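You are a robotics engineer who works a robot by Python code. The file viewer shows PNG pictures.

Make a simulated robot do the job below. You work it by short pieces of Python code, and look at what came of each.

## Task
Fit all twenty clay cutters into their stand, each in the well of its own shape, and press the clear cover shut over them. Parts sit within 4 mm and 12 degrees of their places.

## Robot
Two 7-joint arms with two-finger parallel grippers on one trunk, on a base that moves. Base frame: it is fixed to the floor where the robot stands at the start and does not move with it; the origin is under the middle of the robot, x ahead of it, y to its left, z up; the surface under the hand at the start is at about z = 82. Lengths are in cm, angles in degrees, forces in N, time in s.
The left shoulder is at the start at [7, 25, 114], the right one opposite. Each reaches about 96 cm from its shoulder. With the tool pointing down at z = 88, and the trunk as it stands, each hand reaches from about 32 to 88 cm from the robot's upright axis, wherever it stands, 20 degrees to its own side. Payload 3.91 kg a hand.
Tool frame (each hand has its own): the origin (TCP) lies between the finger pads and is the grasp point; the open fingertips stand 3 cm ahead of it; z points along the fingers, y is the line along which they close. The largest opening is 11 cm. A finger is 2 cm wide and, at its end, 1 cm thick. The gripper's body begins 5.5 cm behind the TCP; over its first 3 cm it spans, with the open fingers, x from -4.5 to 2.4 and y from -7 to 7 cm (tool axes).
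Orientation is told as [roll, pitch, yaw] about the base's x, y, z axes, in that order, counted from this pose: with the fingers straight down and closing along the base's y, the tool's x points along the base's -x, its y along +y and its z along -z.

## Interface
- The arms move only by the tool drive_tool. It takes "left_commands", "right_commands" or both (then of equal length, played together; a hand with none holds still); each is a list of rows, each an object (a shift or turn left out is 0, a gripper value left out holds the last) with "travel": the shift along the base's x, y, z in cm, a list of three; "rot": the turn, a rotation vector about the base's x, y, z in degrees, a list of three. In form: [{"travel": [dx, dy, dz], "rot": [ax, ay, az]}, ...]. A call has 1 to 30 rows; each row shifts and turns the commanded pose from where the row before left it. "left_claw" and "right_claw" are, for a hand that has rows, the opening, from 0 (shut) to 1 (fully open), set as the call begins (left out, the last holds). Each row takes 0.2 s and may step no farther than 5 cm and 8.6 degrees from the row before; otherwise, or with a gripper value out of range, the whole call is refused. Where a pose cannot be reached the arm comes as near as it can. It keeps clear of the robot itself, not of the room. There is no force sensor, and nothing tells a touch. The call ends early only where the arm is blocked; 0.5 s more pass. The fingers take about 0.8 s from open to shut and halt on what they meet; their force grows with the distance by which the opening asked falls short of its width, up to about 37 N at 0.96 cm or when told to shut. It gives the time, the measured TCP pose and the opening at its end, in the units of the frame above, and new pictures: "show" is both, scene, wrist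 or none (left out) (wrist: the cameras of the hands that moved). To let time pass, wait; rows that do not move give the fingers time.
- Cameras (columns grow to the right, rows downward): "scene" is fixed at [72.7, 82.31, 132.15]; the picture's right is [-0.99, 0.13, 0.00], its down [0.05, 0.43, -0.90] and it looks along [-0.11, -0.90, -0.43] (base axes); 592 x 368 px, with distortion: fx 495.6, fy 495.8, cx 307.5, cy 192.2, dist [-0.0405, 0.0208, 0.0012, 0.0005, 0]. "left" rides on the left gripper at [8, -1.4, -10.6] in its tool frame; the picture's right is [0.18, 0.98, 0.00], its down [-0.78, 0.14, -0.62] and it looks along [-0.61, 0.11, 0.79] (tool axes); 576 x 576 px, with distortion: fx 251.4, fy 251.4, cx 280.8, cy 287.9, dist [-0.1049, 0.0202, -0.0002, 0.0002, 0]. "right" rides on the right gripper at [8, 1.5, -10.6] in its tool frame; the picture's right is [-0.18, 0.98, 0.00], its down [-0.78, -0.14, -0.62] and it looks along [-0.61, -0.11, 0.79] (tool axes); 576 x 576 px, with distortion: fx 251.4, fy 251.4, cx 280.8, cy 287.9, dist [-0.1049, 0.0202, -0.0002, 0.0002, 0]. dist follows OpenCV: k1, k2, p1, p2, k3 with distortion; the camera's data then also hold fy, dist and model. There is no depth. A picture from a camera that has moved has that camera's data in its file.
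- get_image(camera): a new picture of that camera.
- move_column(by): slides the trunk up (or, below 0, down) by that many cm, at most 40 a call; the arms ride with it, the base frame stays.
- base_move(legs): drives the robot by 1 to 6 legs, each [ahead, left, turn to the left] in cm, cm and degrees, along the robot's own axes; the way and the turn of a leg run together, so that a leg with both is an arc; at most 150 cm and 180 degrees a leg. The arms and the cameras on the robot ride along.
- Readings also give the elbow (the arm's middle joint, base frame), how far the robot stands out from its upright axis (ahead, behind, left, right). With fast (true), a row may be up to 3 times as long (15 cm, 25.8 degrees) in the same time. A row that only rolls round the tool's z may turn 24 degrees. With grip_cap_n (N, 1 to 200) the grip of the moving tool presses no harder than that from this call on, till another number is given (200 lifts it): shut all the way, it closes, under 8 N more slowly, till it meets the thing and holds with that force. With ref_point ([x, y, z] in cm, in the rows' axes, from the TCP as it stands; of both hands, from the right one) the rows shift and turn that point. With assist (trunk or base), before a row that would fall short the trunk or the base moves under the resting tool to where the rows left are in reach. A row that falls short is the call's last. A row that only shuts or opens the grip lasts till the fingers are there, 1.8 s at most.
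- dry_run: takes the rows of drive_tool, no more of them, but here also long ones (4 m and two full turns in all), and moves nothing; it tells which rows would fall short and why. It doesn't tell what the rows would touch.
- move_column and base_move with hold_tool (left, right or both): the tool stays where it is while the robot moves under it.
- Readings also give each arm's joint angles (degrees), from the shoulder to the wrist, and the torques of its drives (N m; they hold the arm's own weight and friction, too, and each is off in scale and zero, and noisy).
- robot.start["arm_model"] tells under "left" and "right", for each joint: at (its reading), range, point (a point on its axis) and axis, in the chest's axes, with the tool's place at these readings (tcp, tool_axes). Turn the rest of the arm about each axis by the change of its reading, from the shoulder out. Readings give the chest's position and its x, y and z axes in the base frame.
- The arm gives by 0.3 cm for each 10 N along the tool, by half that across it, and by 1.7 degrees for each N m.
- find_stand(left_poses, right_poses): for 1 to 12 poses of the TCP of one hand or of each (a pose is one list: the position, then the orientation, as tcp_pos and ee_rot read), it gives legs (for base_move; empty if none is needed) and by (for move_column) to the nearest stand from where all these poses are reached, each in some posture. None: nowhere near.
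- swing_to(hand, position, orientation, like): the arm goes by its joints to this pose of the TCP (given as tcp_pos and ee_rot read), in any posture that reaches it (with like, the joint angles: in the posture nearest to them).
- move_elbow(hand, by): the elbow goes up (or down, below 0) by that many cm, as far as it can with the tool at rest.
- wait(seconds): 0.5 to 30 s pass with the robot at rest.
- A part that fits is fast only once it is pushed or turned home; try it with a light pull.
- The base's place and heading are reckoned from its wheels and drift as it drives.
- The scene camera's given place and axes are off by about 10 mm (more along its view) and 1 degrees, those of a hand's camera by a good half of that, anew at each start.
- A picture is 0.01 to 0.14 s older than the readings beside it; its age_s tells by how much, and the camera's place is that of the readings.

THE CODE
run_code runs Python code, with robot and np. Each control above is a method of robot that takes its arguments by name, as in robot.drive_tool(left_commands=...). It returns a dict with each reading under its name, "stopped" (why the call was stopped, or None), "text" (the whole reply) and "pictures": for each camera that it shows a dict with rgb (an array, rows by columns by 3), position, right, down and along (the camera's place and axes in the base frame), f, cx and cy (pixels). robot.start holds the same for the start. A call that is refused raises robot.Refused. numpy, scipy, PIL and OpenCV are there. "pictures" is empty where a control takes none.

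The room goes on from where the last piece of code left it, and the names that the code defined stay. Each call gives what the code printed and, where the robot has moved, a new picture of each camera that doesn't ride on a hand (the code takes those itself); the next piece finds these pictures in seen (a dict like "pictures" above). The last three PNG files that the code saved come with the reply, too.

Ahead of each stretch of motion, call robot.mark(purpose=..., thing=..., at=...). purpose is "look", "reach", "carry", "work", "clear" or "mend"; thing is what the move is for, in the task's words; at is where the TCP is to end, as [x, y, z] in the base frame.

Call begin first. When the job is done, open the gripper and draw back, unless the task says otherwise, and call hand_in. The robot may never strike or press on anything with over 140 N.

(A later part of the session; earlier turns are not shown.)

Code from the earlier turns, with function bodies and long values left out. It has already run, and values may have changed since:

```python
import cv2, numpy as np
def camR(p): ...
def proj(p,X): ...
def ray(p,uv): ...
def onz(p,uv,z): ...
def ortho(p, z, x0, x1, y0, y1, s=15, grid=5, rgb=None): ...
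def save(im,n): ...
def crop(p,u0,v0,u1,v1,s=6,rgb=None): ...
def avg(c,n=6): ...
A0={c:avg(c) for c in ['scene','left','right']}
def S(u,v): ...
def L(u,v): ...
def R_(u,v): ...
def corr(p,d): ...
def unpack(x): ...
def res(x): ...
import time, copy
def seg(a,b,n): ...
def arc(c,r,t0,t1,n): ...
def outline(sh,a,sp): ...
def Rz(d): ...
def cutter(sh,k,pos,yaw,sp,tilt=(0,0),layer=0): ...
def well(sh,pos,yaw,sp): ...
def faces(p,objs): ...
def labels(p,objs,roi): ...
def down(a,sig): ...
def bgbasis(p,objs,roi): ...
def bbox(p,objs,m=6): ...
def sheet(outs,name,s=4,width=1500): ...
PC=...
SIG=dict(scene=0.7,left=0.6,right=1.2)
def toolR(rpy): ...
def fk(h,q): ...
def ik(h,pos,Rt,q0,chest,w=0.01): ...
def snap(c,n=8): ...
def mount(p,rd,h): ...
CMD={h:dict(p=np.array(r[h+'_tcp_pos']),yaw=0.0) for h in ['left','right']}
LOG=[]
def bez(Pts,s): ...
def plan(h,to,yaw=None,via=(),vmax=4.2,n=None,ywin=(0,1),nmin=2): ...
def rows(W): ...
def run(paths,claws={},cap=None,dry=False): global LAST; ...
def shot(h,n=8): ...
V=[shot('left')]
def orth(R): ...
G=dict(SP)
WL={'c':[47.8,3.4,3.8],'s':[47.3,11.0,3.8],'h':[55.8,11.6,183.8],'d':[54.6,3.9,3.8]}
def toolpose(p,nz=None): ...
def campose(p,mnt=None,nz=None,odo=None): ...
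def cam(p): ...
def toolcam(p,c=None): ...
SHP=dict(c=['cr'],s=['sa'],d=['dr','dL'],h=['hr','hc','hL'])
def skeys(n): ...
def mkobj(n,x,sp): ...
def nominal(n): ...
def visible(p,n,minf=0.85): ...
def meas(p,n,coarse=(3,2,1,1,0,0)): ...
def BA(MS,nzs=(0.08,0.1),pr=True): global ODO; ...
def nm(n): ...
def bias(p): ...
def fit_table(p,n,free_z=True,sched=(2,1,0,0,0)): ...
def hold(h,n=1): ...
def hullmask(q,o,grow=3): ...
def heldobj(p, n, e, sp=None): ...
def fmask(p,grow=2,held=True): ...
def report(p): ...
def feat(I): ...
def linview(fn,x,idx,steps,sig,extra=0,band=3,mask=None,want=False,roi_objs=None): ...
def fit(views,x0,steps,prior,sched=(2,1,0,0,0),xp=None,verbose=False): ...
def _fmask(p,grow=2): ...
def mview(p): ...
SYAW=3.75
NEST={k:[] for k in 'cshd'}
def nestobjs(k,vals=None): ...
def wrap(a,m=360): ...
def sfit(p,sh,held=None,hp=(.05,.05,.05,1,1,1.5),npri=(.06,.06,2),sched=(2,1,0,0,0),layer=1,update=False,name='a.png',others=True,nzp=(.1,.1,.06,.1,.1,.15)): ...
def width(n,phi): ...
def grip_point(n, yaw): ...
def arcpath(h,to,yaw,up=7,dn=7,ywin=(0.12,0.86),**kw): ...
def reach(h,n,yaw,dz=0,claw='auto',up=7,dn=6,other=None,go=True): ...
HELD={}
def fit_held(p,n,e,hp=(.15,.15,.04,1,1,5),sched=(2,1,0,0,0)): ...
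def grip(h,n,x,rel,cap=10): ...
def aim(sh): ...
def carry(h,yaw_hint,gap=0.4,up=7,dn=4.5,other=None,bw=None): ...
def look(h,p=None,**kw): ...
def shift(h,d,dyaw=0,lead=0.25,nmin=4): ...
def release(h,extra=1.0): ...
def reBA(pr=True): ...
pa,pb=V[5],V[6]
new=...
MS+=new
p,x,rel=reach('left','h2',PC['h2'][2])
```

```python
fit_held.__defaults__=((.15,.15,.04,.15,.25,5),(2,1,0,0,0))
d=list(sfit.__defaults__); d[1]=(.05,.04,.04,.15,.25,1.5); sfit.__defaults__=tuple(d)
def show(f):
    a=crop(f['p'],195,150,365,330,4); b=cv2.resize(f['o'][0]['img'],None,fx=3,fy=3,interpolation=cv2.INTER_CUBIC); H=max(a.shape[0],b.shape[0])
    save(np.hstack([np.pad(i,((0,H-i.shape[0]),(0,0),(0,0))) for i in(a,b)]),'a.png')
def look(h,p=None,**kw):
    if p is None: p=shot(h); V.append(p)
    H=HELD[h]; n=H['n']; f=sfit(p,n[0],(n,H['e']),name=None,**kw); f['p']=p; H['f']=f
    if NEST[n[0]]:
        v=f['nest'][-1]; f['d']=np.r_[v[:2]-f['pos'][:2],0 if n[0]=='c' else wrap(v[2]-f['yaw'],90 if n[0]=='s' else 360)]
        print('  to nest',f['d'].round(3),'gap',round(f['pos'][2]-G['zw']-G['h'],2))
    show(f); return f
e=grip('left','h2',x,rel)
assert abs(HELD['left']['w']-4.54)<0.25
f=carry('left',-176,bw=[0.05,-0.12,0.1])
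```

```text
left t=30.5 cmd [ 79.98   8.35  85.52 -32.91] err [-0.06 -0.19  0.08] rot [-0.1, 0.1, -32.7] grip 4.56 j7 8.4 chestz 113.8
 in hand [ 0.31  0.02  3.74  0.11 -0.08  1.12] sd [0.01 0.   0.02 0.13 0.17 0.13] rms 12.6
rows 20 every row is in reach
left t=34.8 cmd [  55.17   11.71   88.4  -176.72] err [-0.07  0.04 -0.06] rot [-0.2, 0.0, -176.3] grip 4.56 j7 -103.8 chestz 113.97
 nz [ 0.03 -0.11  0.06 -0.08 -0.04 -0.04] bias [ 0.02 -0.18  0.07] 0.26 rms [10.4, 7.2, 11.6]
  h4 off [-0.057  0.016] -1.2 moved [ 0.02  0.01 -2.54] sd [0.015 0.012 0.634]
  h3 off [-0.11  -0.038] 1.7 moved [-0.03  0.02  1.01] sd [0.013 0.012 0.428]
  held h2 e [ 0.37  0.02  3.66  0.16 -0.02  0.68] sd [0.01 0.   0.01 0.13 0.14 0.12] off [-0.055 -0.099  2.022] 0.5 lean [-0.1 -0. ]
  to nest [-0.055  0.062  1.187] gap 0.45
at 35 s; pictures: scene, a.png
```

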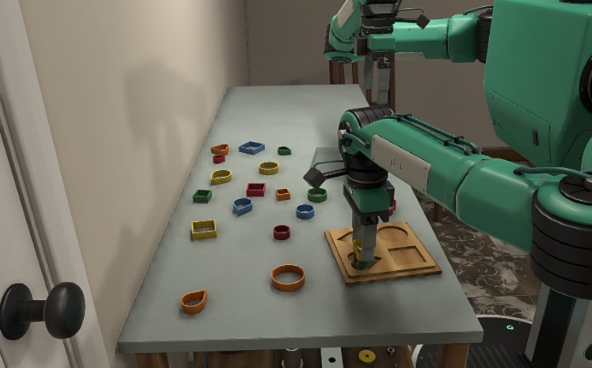

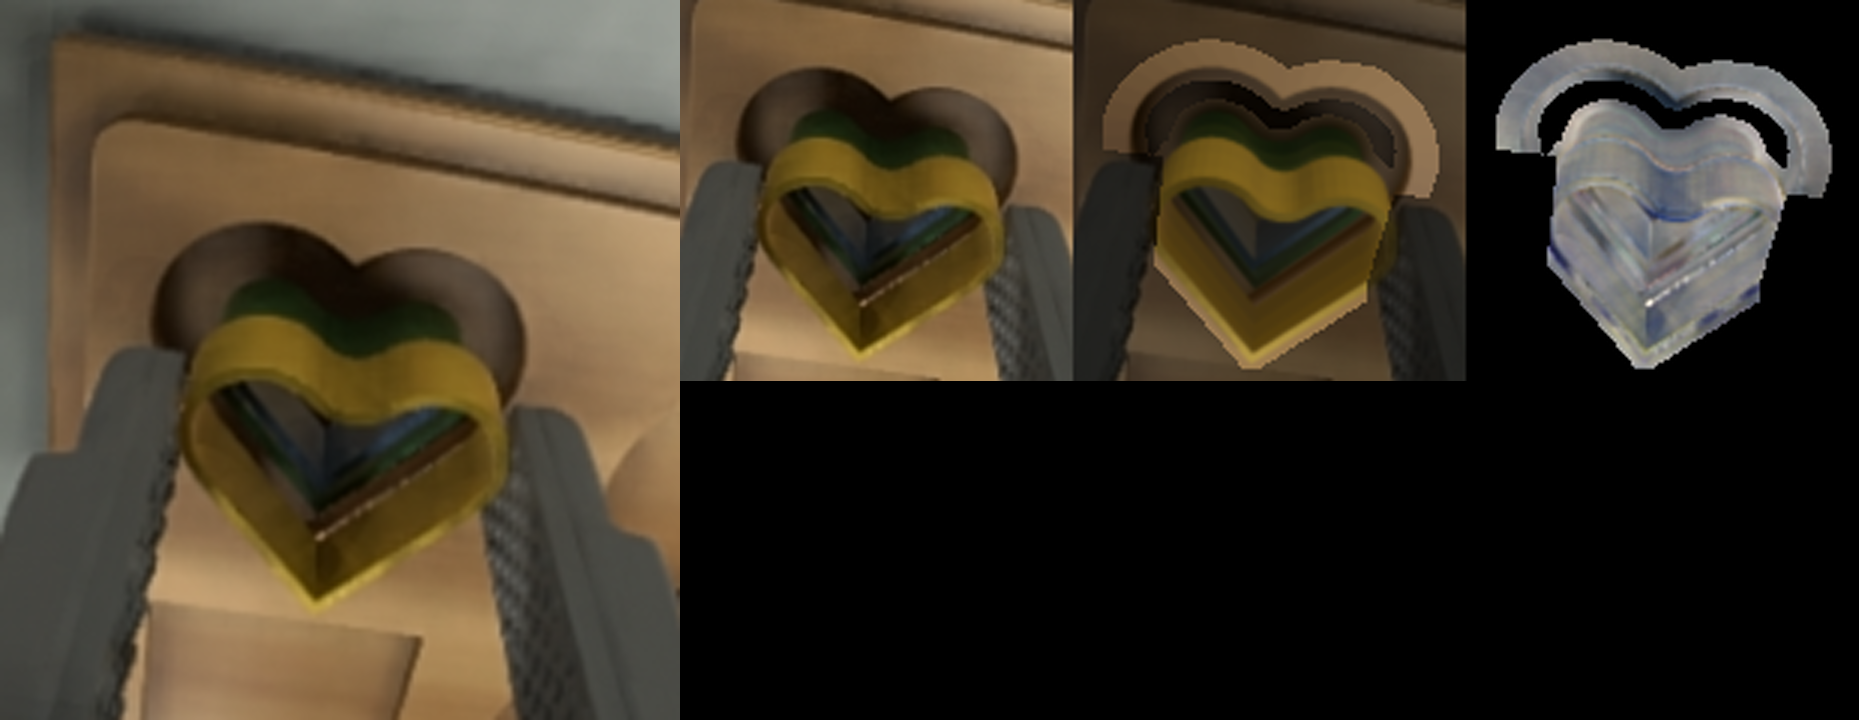

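```python
GW=dict(G)
def well(sh,pos,yaw,sp=None):
    sp=GW; return dict(o=outline(sh,-sp['wc']-0.75,sp),i=outline(sh,-sp['wc'],sp),h=sp['wd'],pos=np.array(pos,float),R=Rz(yaw),well=True,layer=0)
def sizefit(p,sh,names,poses,z,withwell):
    ks=SHP[sh]+['pitch','t','h']; nk=len(ks); q=cam(p)
    def fn(x):
        sp={**G,**dict(zip(ks,x))}; ob=[well(sh,(WL[sh][0],WL[sh][1],G['zw']),WL[sh][2])] if withwell else []
        return q,ob+[cutter(sh,int(n[1]),(v[0],v[1],z),v[2],sp) for n,v in zip(names,x[nk:].reshape(-1,3))]
    x0=np.r_[[G[k] for k in ks],np.ravel(poses)]
    x,sd,o,_=fit([dict(fn=fn,sig=SIG[p['cam']],mask=_fmask(p))],x0,[.02 if k!='pitch' else .007 for k in ks]+[.02,.02,.6]*len(names),[.1 if k!='pitch' else (.02 if len(names)>1 else 1e-3) for k in ks]+[.2,.2,3 if sh!='c' else 1e-3]*len(names),sched=(1,0,0,0,0))
    print(names,dict(zip(ks,x.round(3).tolist())),x[nk:].round(2),round(o[0]['rms'],1)); return o
G['pitch']=0.3
o=sizefit(V[8],'h',['h4','h3'],[e[1:] for e in NEST['h']],G['zw'],True)
o+=sizefit(V[4],'h',['h4'],[[55.55,11.69,183.7]],G['zw'],True)
for i,n in[(0,'h4'),(1,'h4'),(5,'h3'),(9,'h2')]: o+=sizefit(V[i],'h',[n],[PC[n]],G['zt'],False)
o+=sizefit(V[5],'c',['c0'],[PC['c0']],G['zt'],False)
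o+=sizefit(V[9],'d',['d2'],[PC['d2']],G['zt'],False)
sheet(o,'a.png',3)
```

```text
['h4', 'h3'] {'hr': 1.678, 'hc': 1.184, 'hL': 3.927, 'pitch': 0.295, 't': 0.18, 'h': 1.546} [  55.55   11.62 -174.88   55.54   11.56 -175.8 ] 8.9
['h4'] {'hr': 1.7, 'hc': 1.193, 'hL': 4.001, 'pitch': 0.3, 't': 0.187, 'h': 1.558} [ 55.54  11.71 183.58] 10.1
['h4'] {'hr': 1.688, 'hc': 1.215, 'hL': 4.011, 'pitch': 0.3, 't': 0.17, 'h': 1.522} [58.09 22.58 -0.64] 9.3
['h4'] {'hr': 1.674, 'hc': 1.217, 'hL': 4.006, 'pitch': 0.3, 't': 0.164, 'h': 1.518} [58.1  22.56 -1.12] 10.0
['h3'] {'hr': 1.671, 'hc': 1.199, 'hL': 3.913, 'pitch': 0.3, 't': 0.173, 'h': 1.623} [ 69.51  22.32 154.43] 11.6
['h2'] {'hr': 1.7, 'hc': 1.204, 'hL': 3.982, 'pitch': 0.3, 't': 0.194, 'h': 1.584} [ 79.8    8.38 -31.89] 12.1
['c0'] {'cr': 2.859, 'pitch': 0.3, 't': 0.188, 'h': 1.587} [ 68.46  13.86 -16.68] 8.8
['d2'] {'dr': 2.397, 'dL': 4.015, 'pitch': 0.3, 't': 0.186, 'h': 1.572} [  83.93   18.56 -133.38] 4.8
at 35 s; pictures: none, as the robot has not moved
```

```python
G.update(hr=1.692,hc=1.2,hL=3.97,cr=2.845,dr=2.4,dL=4.01,sa=2.582,t=0.178,h=1.575,pitch=0.3)
g=sfit(V[8],'h',update=True,name=None)
H=HELD['left']; e,sd,o=fit_held(H['pg'],'h2',np.r_[H['e'][:2],3.78,H['e'][3:]],hp=(.15,.15,.1,.15,.25,5)); print(e.round(2)); H['e']=e
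f=look('left',p=f['p'])
```

```text
nz [ 0.02 -0.03 -0.07 -0.02 -0.21  0.06] bias [-0.13 -0.18  0.03] -0.01 rms [8.7, 4.1, 9.0, 8.4]
  h4 off [-0.071  0.011] 1.4 moved [0.   0.01 0.  ] sd [0.003 0.003 0.124]
  h3 off [-0.08  -0.047] 0.5 moved [ 0.    0.01 -0.11] sd [0.004 0.004 0.147]
[0.29 0.02 3.78 0.04 0.1  1.1 ]
 nz [ 0.03 -0.12  0.06 -0.04 -0.06 -0.04] bias [ 0.02 -0.19  0.08] 0.26 rms [10.2, 7.2, 11.7]
  h4 off [-0.063  0.019] -1.1 moved [ 0.01  0.01 -2.45] sd [0.015 0.012 0.603]
  h3 off [-0.12  -0.043] 1.9 moved [-0.04  0.    1.32] sd [0.013 0.013 0.472]
  held h2 e [0.34 0.02 3.7  0.13 0.27 0.82] sd [0.01 0.   0.01 0.13 0.14 0.11] off [-0.079 -0.105  1.988] 0.6 lean [-0.4 -0.1]
  to nest [-0.041  0.062  1.262] gap 0.41
at 35 s; pictures: a.png
```

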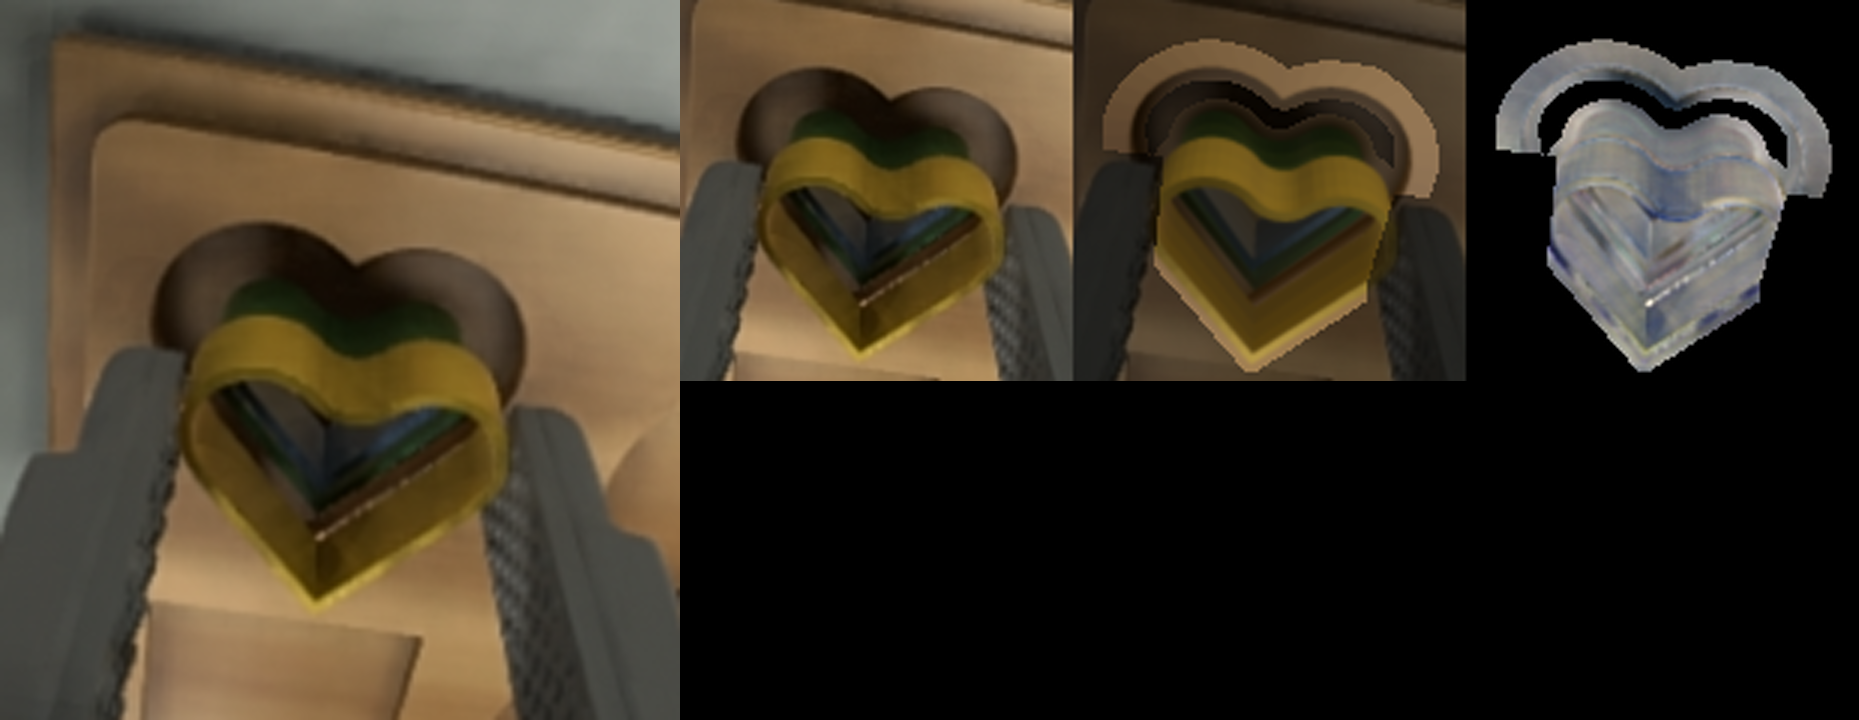

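```python
def engage(h,d,dyaw,depth=0.6):
    H=HELD[h]; f=H['f']; H['e']=f['e']; gap=f['pos'][2]-G['zw']-G['h']
    shift(h,[d[0],d[1],-(gap+depth)],dyaw)
    f2=look(h,layer=0,hp=(.1,.04,.2,.15,4,2)); print('  slip',(f2['e']-f['e']).round(2)); return f2
f=engage('left',[-0.01,0.06],0.4)
```

```text
left t=36.1 cmd [  55.16   11.77   87.39 -176.32] err [-0.13 -0.1   0.09] rot [-0.2, 0.0, -176.2] grip 4.56 j7 -103.7 chestz 113.84
  torq [21.04, 1.97, 7.91, -1.25, -0.08, 0.04, 0.15]
 nz [ 0.07 -0.08 -0.02 -0.14  0.02  0.08] bias [ 0.02 -0.19  0.07] 0.06 rms [9.1, 4.9, 11.1]
  h4 off [-0.061 -0.001] 1.6 moved [ 0.01 -0.01  0.26] sd [0.011 0.009 0.436]
  h3 off [-0.095 -0.08 ] -0.1 moved [-0.02 -0.03 -0.68] sd [0.01  0.011 0.246]
  held h2 e [0.35 0.02 3.7  0.09 0.79 0.88] sd [0.01 0.   0.01 0.13 0.19 0.12] off [-0.088 -0.058  0.964] 0.9 lean [-0.7 -0. ]
  to nest [-0.007 -0.022 -1.003] gap -0.61
  slip [ 0.01 -0.    0.   -0.05  0.51  0.07]
at 36 s; pictures: scene, a.png
```

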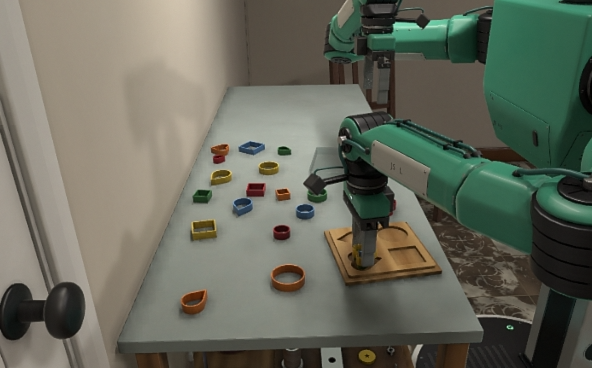

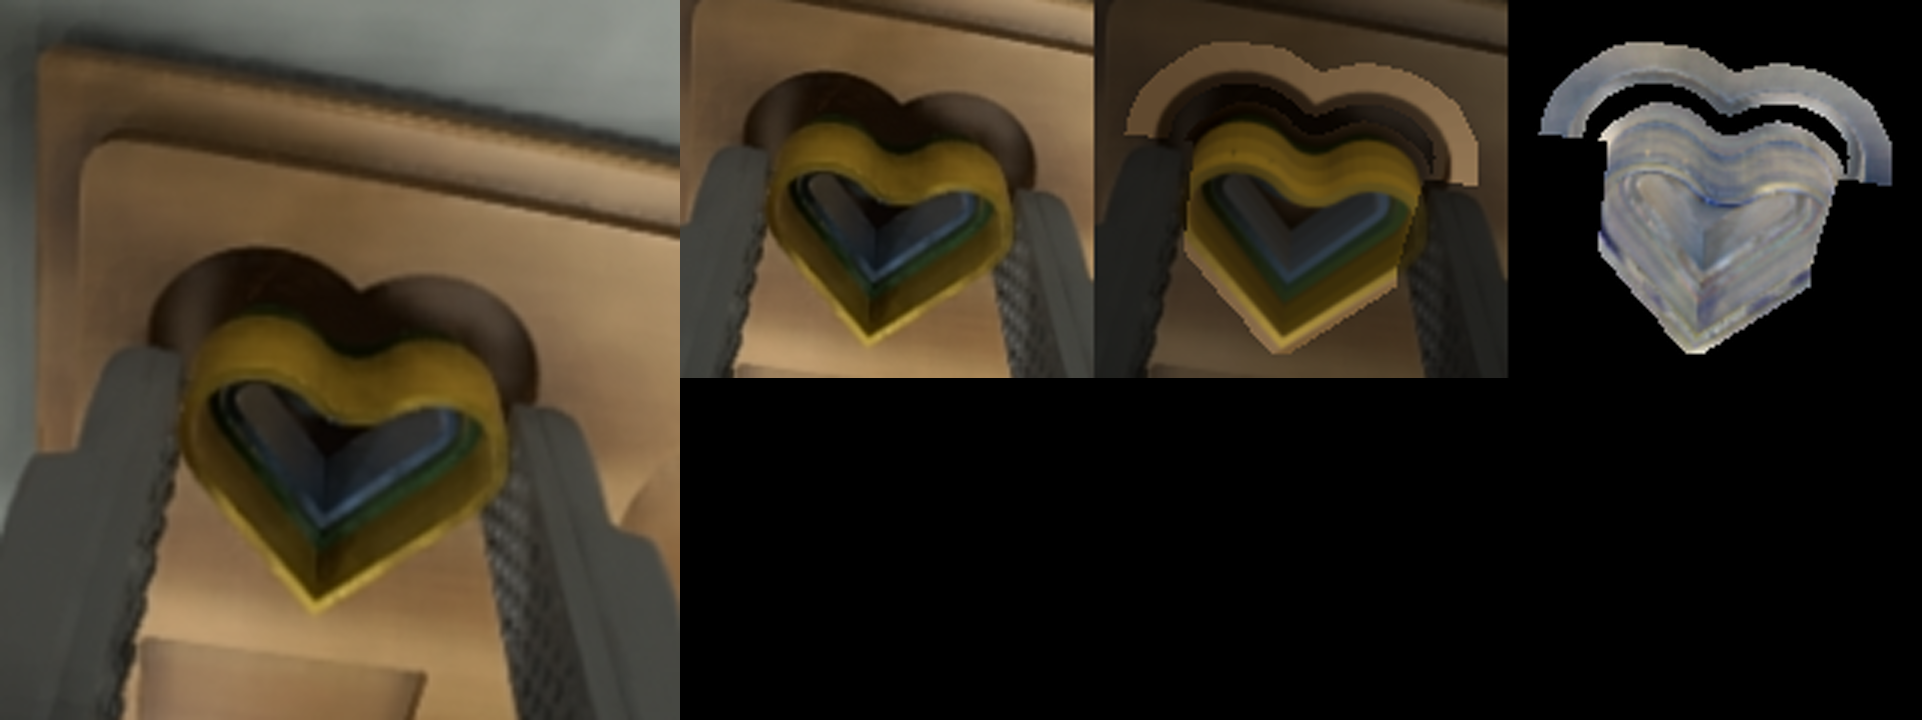

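```python
def seat(h,k=0.8,z=0.03):
    H=HELD[h]; f=H['f']; n=H['n']; w=np.array(WL[n[0]])
    dy=0 if n[0]=='c' else -k*wrap(f['yaw']-w[2],90 if n[0]=='s' else 360)
    shift(h,np.r_[k*(w[:2]-f['pos'][:2]),G['zw']+z-f['pos'][2]],dy)
seat('left'); g=release('left')
assert np.abs(np.array(NEST['h'][-1][1:3])-WL['h'][:2]).max()<0.2 and g['o'][0]['rms']<14
sheet(g['o'][:1],'c.png',4)
p,x,rel=reach('left','c4',-176,claw=None)
```

```text
left t=37.6 cmd [  55.23   11.82   86.46 -177.02] err [-0.16 -0.08  0.17] rot [-0.1, 0.0, -176.8] grip 4.56 j7 -104.4 chestz 113.84
  torq [19.03, 2.93, 7.19, -0.89, -0.1, -0.22, 0.16]
left t=38.2 cmd [  55.23   11.82   86.46 -177.02] err [-0.18 -0.04  0.16] rot [0.0, 0.0, -176.8] grip 5.56 j7 -104.5 chestz 113.84
 nz [ 0.08 -0.01  0.02 -0.06  0.09  0.05] bias [-0.07 -0.06  0.15] 0.2 rms [10.8, 5.4, 12.1]
  h4 off [-0.069  0.002] 1.2 moved [ 0.   -0.01 -0.2 ] sd [0.005 0.005 0.161]
  h3 off [-0.104 -0.016] -0.1 moved [-0.02  0.03 -0.61] sd [0.008 0.007 0.216]
  h2 off [-0.127  0.06 ] 0.1 moved [-0.11  0.07 -0.04] sd [0.005 0.004 0.1  ]
c4 width 3.29 rows 8 every row is in reach
left t=40.3 cmd [  68.43   -1.03   85.52 -176.  ] err [-0.17 -0.19 -0.02] rot [-0.1, -0.1, -175.8] grip 5.56 j7 -111.0 chestz 113.96
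 fit [68.19 -1.17 81.74 11.79] was [68.35 -1.15 11.79] rel [-0.16 -0.05  3.82] rms 11.3
at 40 s; pictures: scene, c.png, b.png, a.png
```

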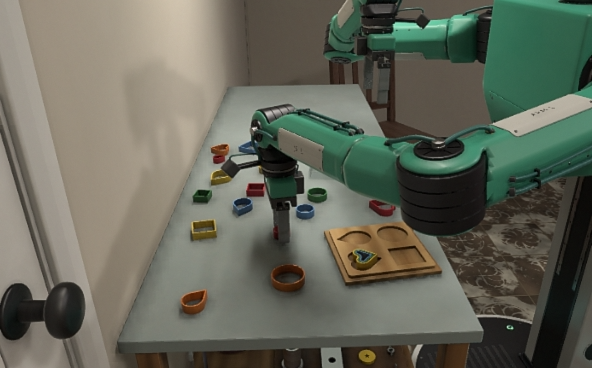

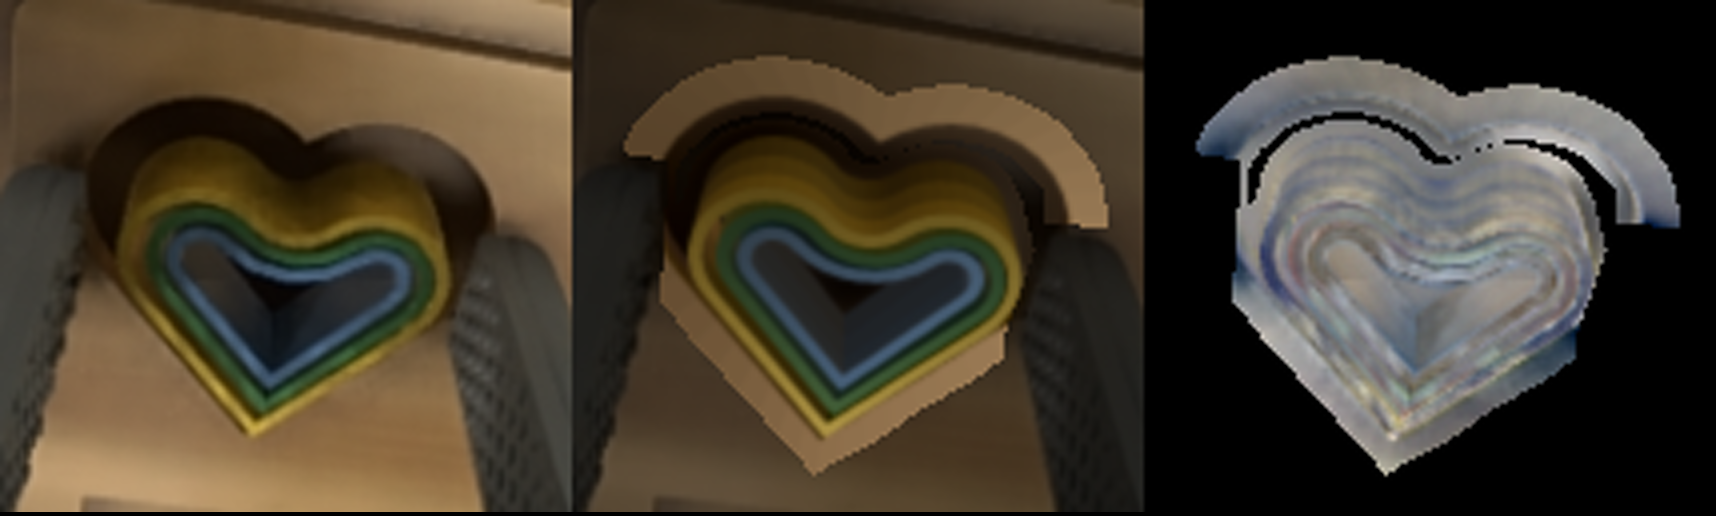

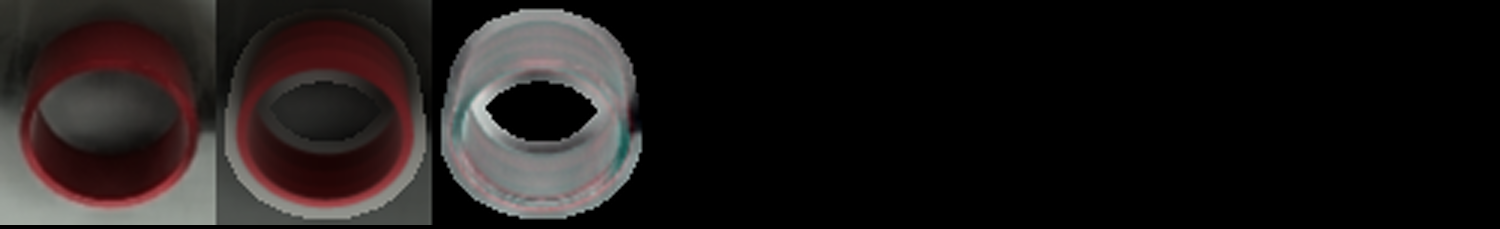

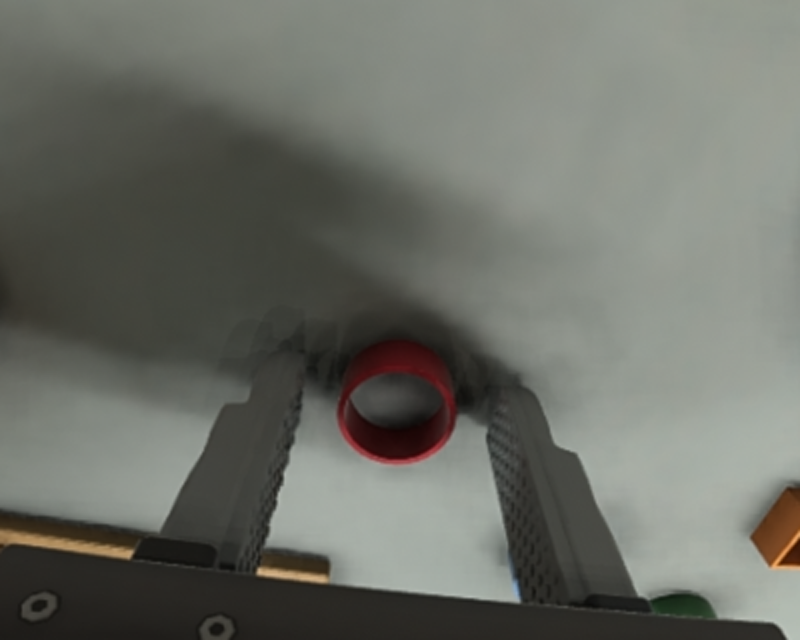

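```python
e=grip('left','c4',x,rel)
assert abs(HELD['left']['w']-3.29)<0.25
f=carry('left',-176,bw=[-0.05,-0.15,0.08])
print((f['pos'][:2]-WL['c'][:2]).round(2))
```

```text
left t=42.2 cmd [  68.43   -1.03   85.52 -176.  ] err [-0.18 -0.14 -0.08] rot [-0.2, -0.2, -175.8] grip 3.26 j7 -111.1 chestz 113.96
 in hand [-0.18  0.03  3.76  0.13  1.1   0.  ] sd [0.01 0.   0.01 0.13 0.16 0.  ] rms 9.6
rows 8 every row is in reach
left t=44.3 cmd [  47.74    3.77   87.67 -176.  ] err [-0.2   0.03  0.16] rot [-0.1, -0.1, -175.8] grip 3.26 j7 -84.9 chestz 114.25
 nz [ 0.1  -0.04  0.13 -0.17 -0.05  0.13] bias [ 0.01 -0.04  0.13] 0.29 rms [10.9, 7.5, 9.7, 10.2]
  held c4 e [-0.21  0.05  3.8   0.18  0.48  0.  ] sd [0.02 0.01 0.02 0.14 0.17 0.  ] off [0.03  0.109 1.206]  lean [-0.3 -0. ]
[0.03 0.11]
at 44 s; pictures: scene, a.png
```

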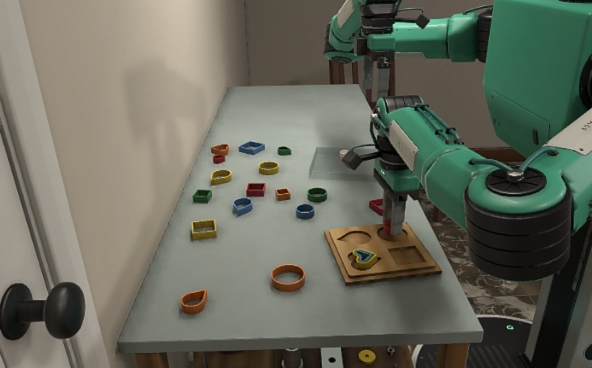

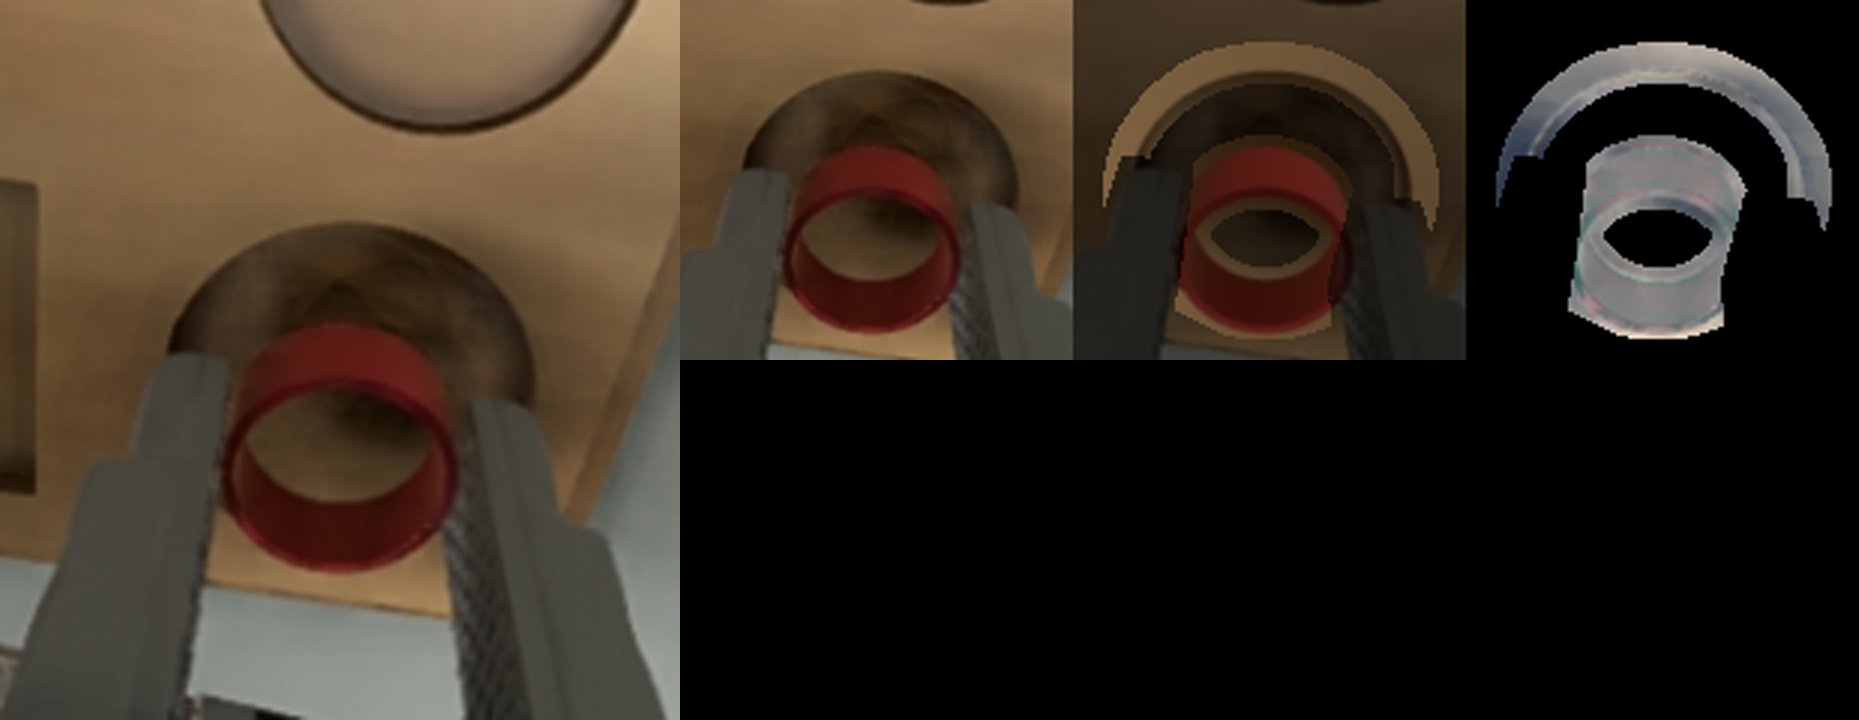

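```python
def done(h,extra=1.0):
    n=HELD[h]['n']; g=release(h,extra); sheet(g['o'][:1],'c.png',3)
    assert np.abs(np.array(NEST[n[0]][-1][1:3])-WL[n[0]][:2]).max()<0.25 and g['o'][0]['rms']<15
    return g
seat('left',k=1); g=done('left')
p,x,rel=reach('left','c3',-176)
```

```text
left t=45.3 cmd [  47.71    3.66   86.5  -176.  ] err [-0.35 -0.05 -0.07] rot [-0.2, -0.2, -175.8] grip 3.26 j7 -85.0 chestz 114.22
  torq [19.99, 0.54, 7.33, -1.25, -0.03, -0.03, 0.25]
left t=46.2 cmd [  47.71    3.66   86.5  -176.  ] err [-0.14 -0.04  0.07] rot [-0.1, 0.3, -176.0] grip 4.22 j7 -84.8 chestz 114.23
 nz [ 0.11  0.2  -0.1   0.12 -0.05 -0.23] bias [-0.02  0.18  0.06] -0.17 rms [11.7, 8.7, 11.4, 10.2]
  c4 off [0.068 0.007]  moved [0.07 0.01 0.  ] sd [0.006 0.006 0.001]
c3 width 3.89 rows 8 every row is in reach
left t=49.0 cmd [  62.92   -8.9    85.52 -176.  ] err [-0.14  0.04  0.04] rot [-0.1, 0.1, -175.8] grip 6.12 j7 -99.9 chestz 114.2
 fit [62.63 -8.85 81.88 19.81] was [62.84 -9.02 19.81] rel [-0.18  0.17  3.75] rms 11.9
at 49 s; pictures: scene, c.png, b.png, a.png
```

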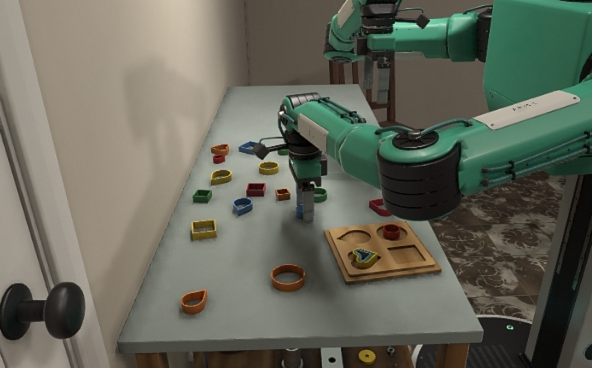

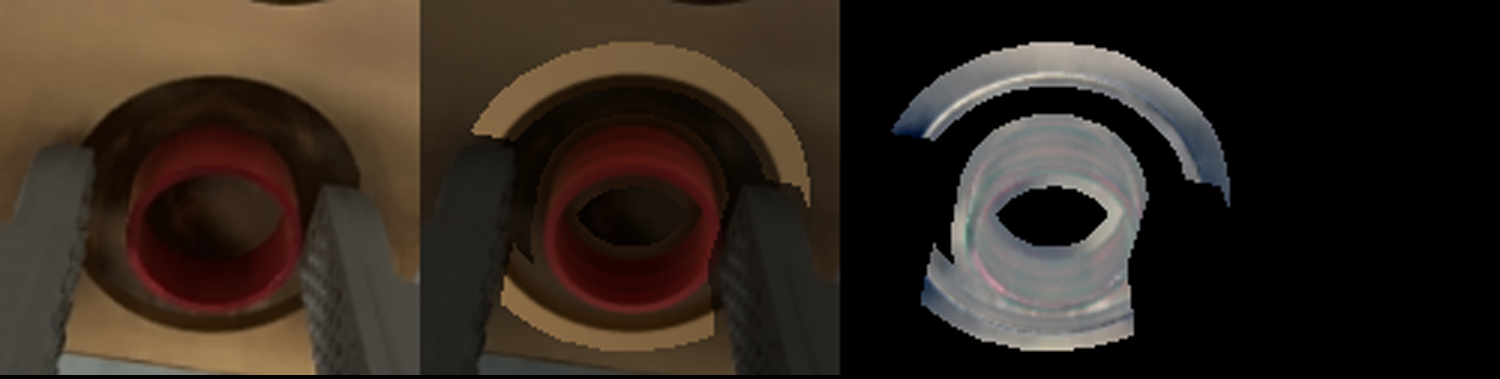

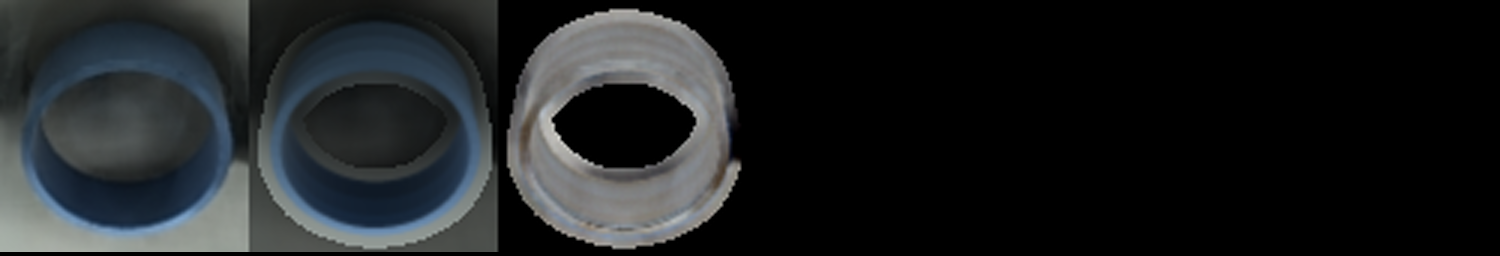

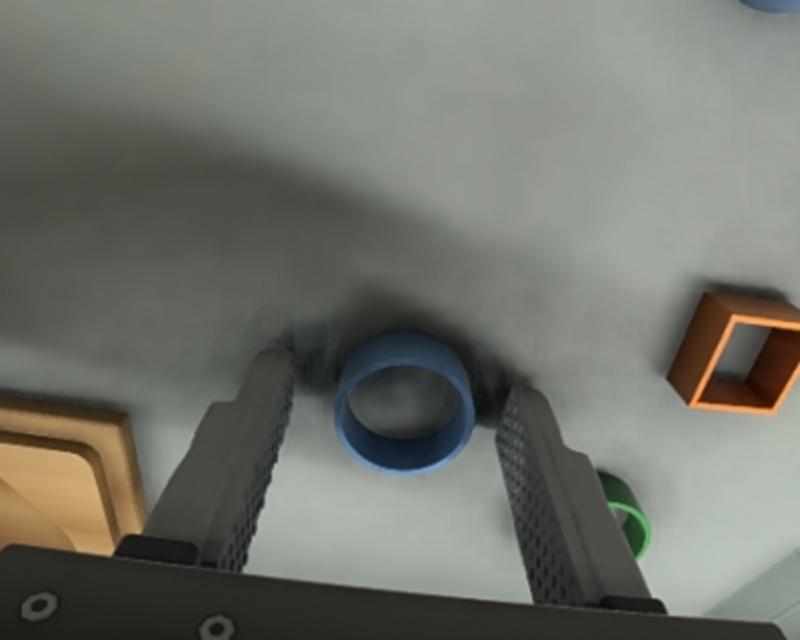

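```python
rel[1]=0.03
e=grip('left','c3',x,rel)
assert abs(HELD['left']['w']-3.89)<0.25
f=carry('left',-176,bw=[0.0,-0.02,0.1],gap=0.35)
```

```text
left t=51.0 cmd [  62.92   -8.9    85.52 -176.  ] err [-0.14  0.06  0.02] rot [-0.3, 0.1, -175.9] grip 3.82 j7 -99.9 chestz 114.2
 in hand [-0.09  0.01  3.71  0.18  0.87  0.  ] sd [0.01 0.   0.01 0.12 0.13 0.  ] rms 10.0
rows 8 every row is in reach
left t=53.6 cmd [  47.67    3.62   88.33 -176.  ] err [-0.03  0.01 -0.14] rot [-0.2, 0.1, -175.9] grip 3.82 j7 -84.6 chestz 113.74
 nz [ 0.04  0.35 -0.06 -0.51  0.32 -0.38] bias [ 0.08  0.21 -0.13] -0.27 rms [9.7, 10.0, 23.2, 27.1]
  c4 off [ 0.171 -0.028]  moved [ 0.1  -0.04  0.  ] sd [0.011 0.013 0.001]
  held c3 e [-0.1   0.02  3.72  0.13  0.54  0.  ] sd [0.01 0.   0.01 0.13 0.14 0.  ] off [0.118 0.209 1.687]  lean [-0.4  0.4]
  to nest [ 0.054 -0.237  0.   ] gap 0.11
at 54 s; pictures: scene, a.png
```

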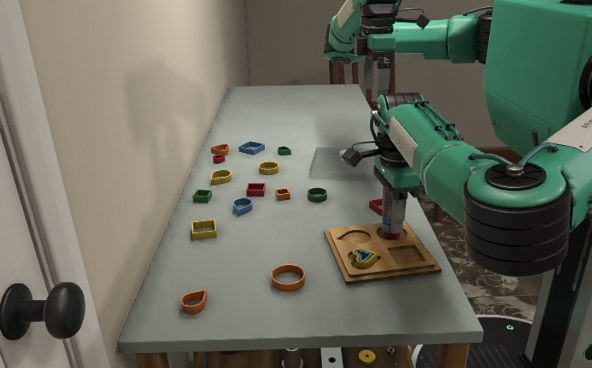

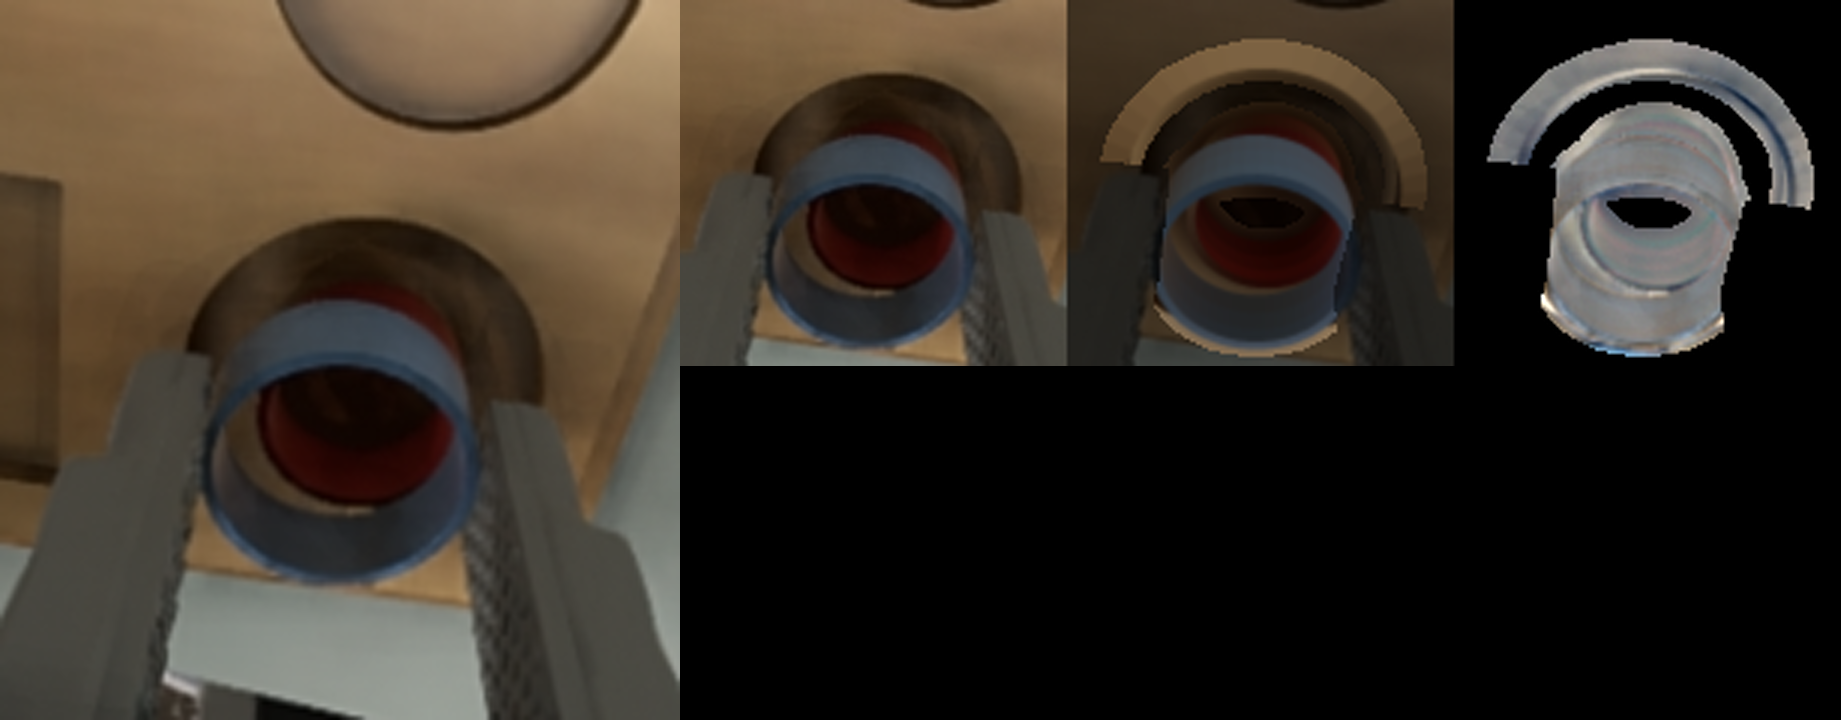

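```python
sheet(f['o'],'a.png',3)
ps=snap('scene',4)
a=crop(A0['scene'],315,210,450,295,8); b=crop(ps,315,210,450,295,8)
ga=cv2.cvtColor(a,cv2.COLOR_RGB2GRAY).astype(float); gb=cv2.cvtColor(b,cv2.COLOR_RGB2GRAY).astype(float)
save(np.dstack([ga,gb,gb]).astype(np.uint8),'b.png')
for h,w,q in LOG[-8:]: print(w.round(2),q['left_tcp_pos'],q['left_joint angles'],q['left_joint torques'],q['chest position'],q['robot x, y, heading'])
```

```text
[  68.43   -1.03   85.52 -176.  ] [68.26, -1.22, 85.5] [79.8, 20.8, -88.9, 85.4, 80.5, -86.8, -111.0] [27.61, 1.07, 8.21, -1.24, -0.02, 0.03, 0.23] [6.34, -6.1, 113.96] [5.6, -6.15, 0.1]
[  68.43   -1.03   85.52 -176.  ] [68.25, -1.17, 85.44] [79.8, 20.6, -88.9, 85.2, 80.5, -86.9, -111.1] [27.47, -0.03, 9.15, -1.41, 0.03, -0.06, 0.25] [6.34, -6.1, 113.96] [5.6, -6.15, 0.1]
[  47.74    3.77   87.67 -176.  ] [47.54, 3.8, 87.83] [77.9, 35.6, -89.7, 126.6, 78.0, -90.7, -84.9] [20.53, 1.35, 6.88, -0.67, -0.07, -0.1, 0.31] [6.31, -5.98, 114.25] [5.6, -6.15, 0.1]
[  47.71    3.66   86.5  -176.  ] [47.36, 3.61, 86.43] [77.5, 35.3, -91.4, 126.0, 76.7, -89.3, -85.0] [19.99, 0.54, 7.33, -1.25, -0.03, -0.03, 0.25] [6.31, -6.0, 114.22] [5.6, -6.15, 0.1]
[  47.71    3.66   86.5  -176.  ] [47.57, 3.62, 86.57] [77.5, 35.4, -91.4, 126.3, 76.2, -89.2, -84.8] [19.49, 1.94, 6.06, -0.92, 0.0, -0.04, 0.19] [6.29, -6.0, 114.23] [5.6, -6.15, 0.1]
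[  62.92   -8.9    85.52 -176.  ] [62.78, -8.86, 85.56] [78.9, 13.8, -89.6, 89.6, 79.0, -87.6, -99.9] [26.98, -0.9, 8.34, -0.95, 0.07, -0.12, 0.22] [6.32, -6.16, 114.2] [5.6, -6.15, 0.1]
[  62.92   -8.9    85.52 -176.  ] [62.78, -8.84, 85.54] [78.9, 13.7, -89.7, 89.6, 78.9, -87.8, -99.9] [27.33, 0.25, 8.56, -1.03, -0.13, -0.08, 0.32] [6.33, -6.16, 114.2] [5.6, -6.15, 0.1]
[  47.67    3.62   88.33 -176.  ] [47.64, 3.63, 88.19] [79.4, 35.4, -89.9, 126.8, 79.2, -90.5, -84.6] [20.61, 0.81, 6.98, -1.15, -0.06, -0.02, 0.23] [6.28, -6.09, 113.74] [5.6, -6.15, 0.1]
at 54 s; pictures: a.png, b.png
```

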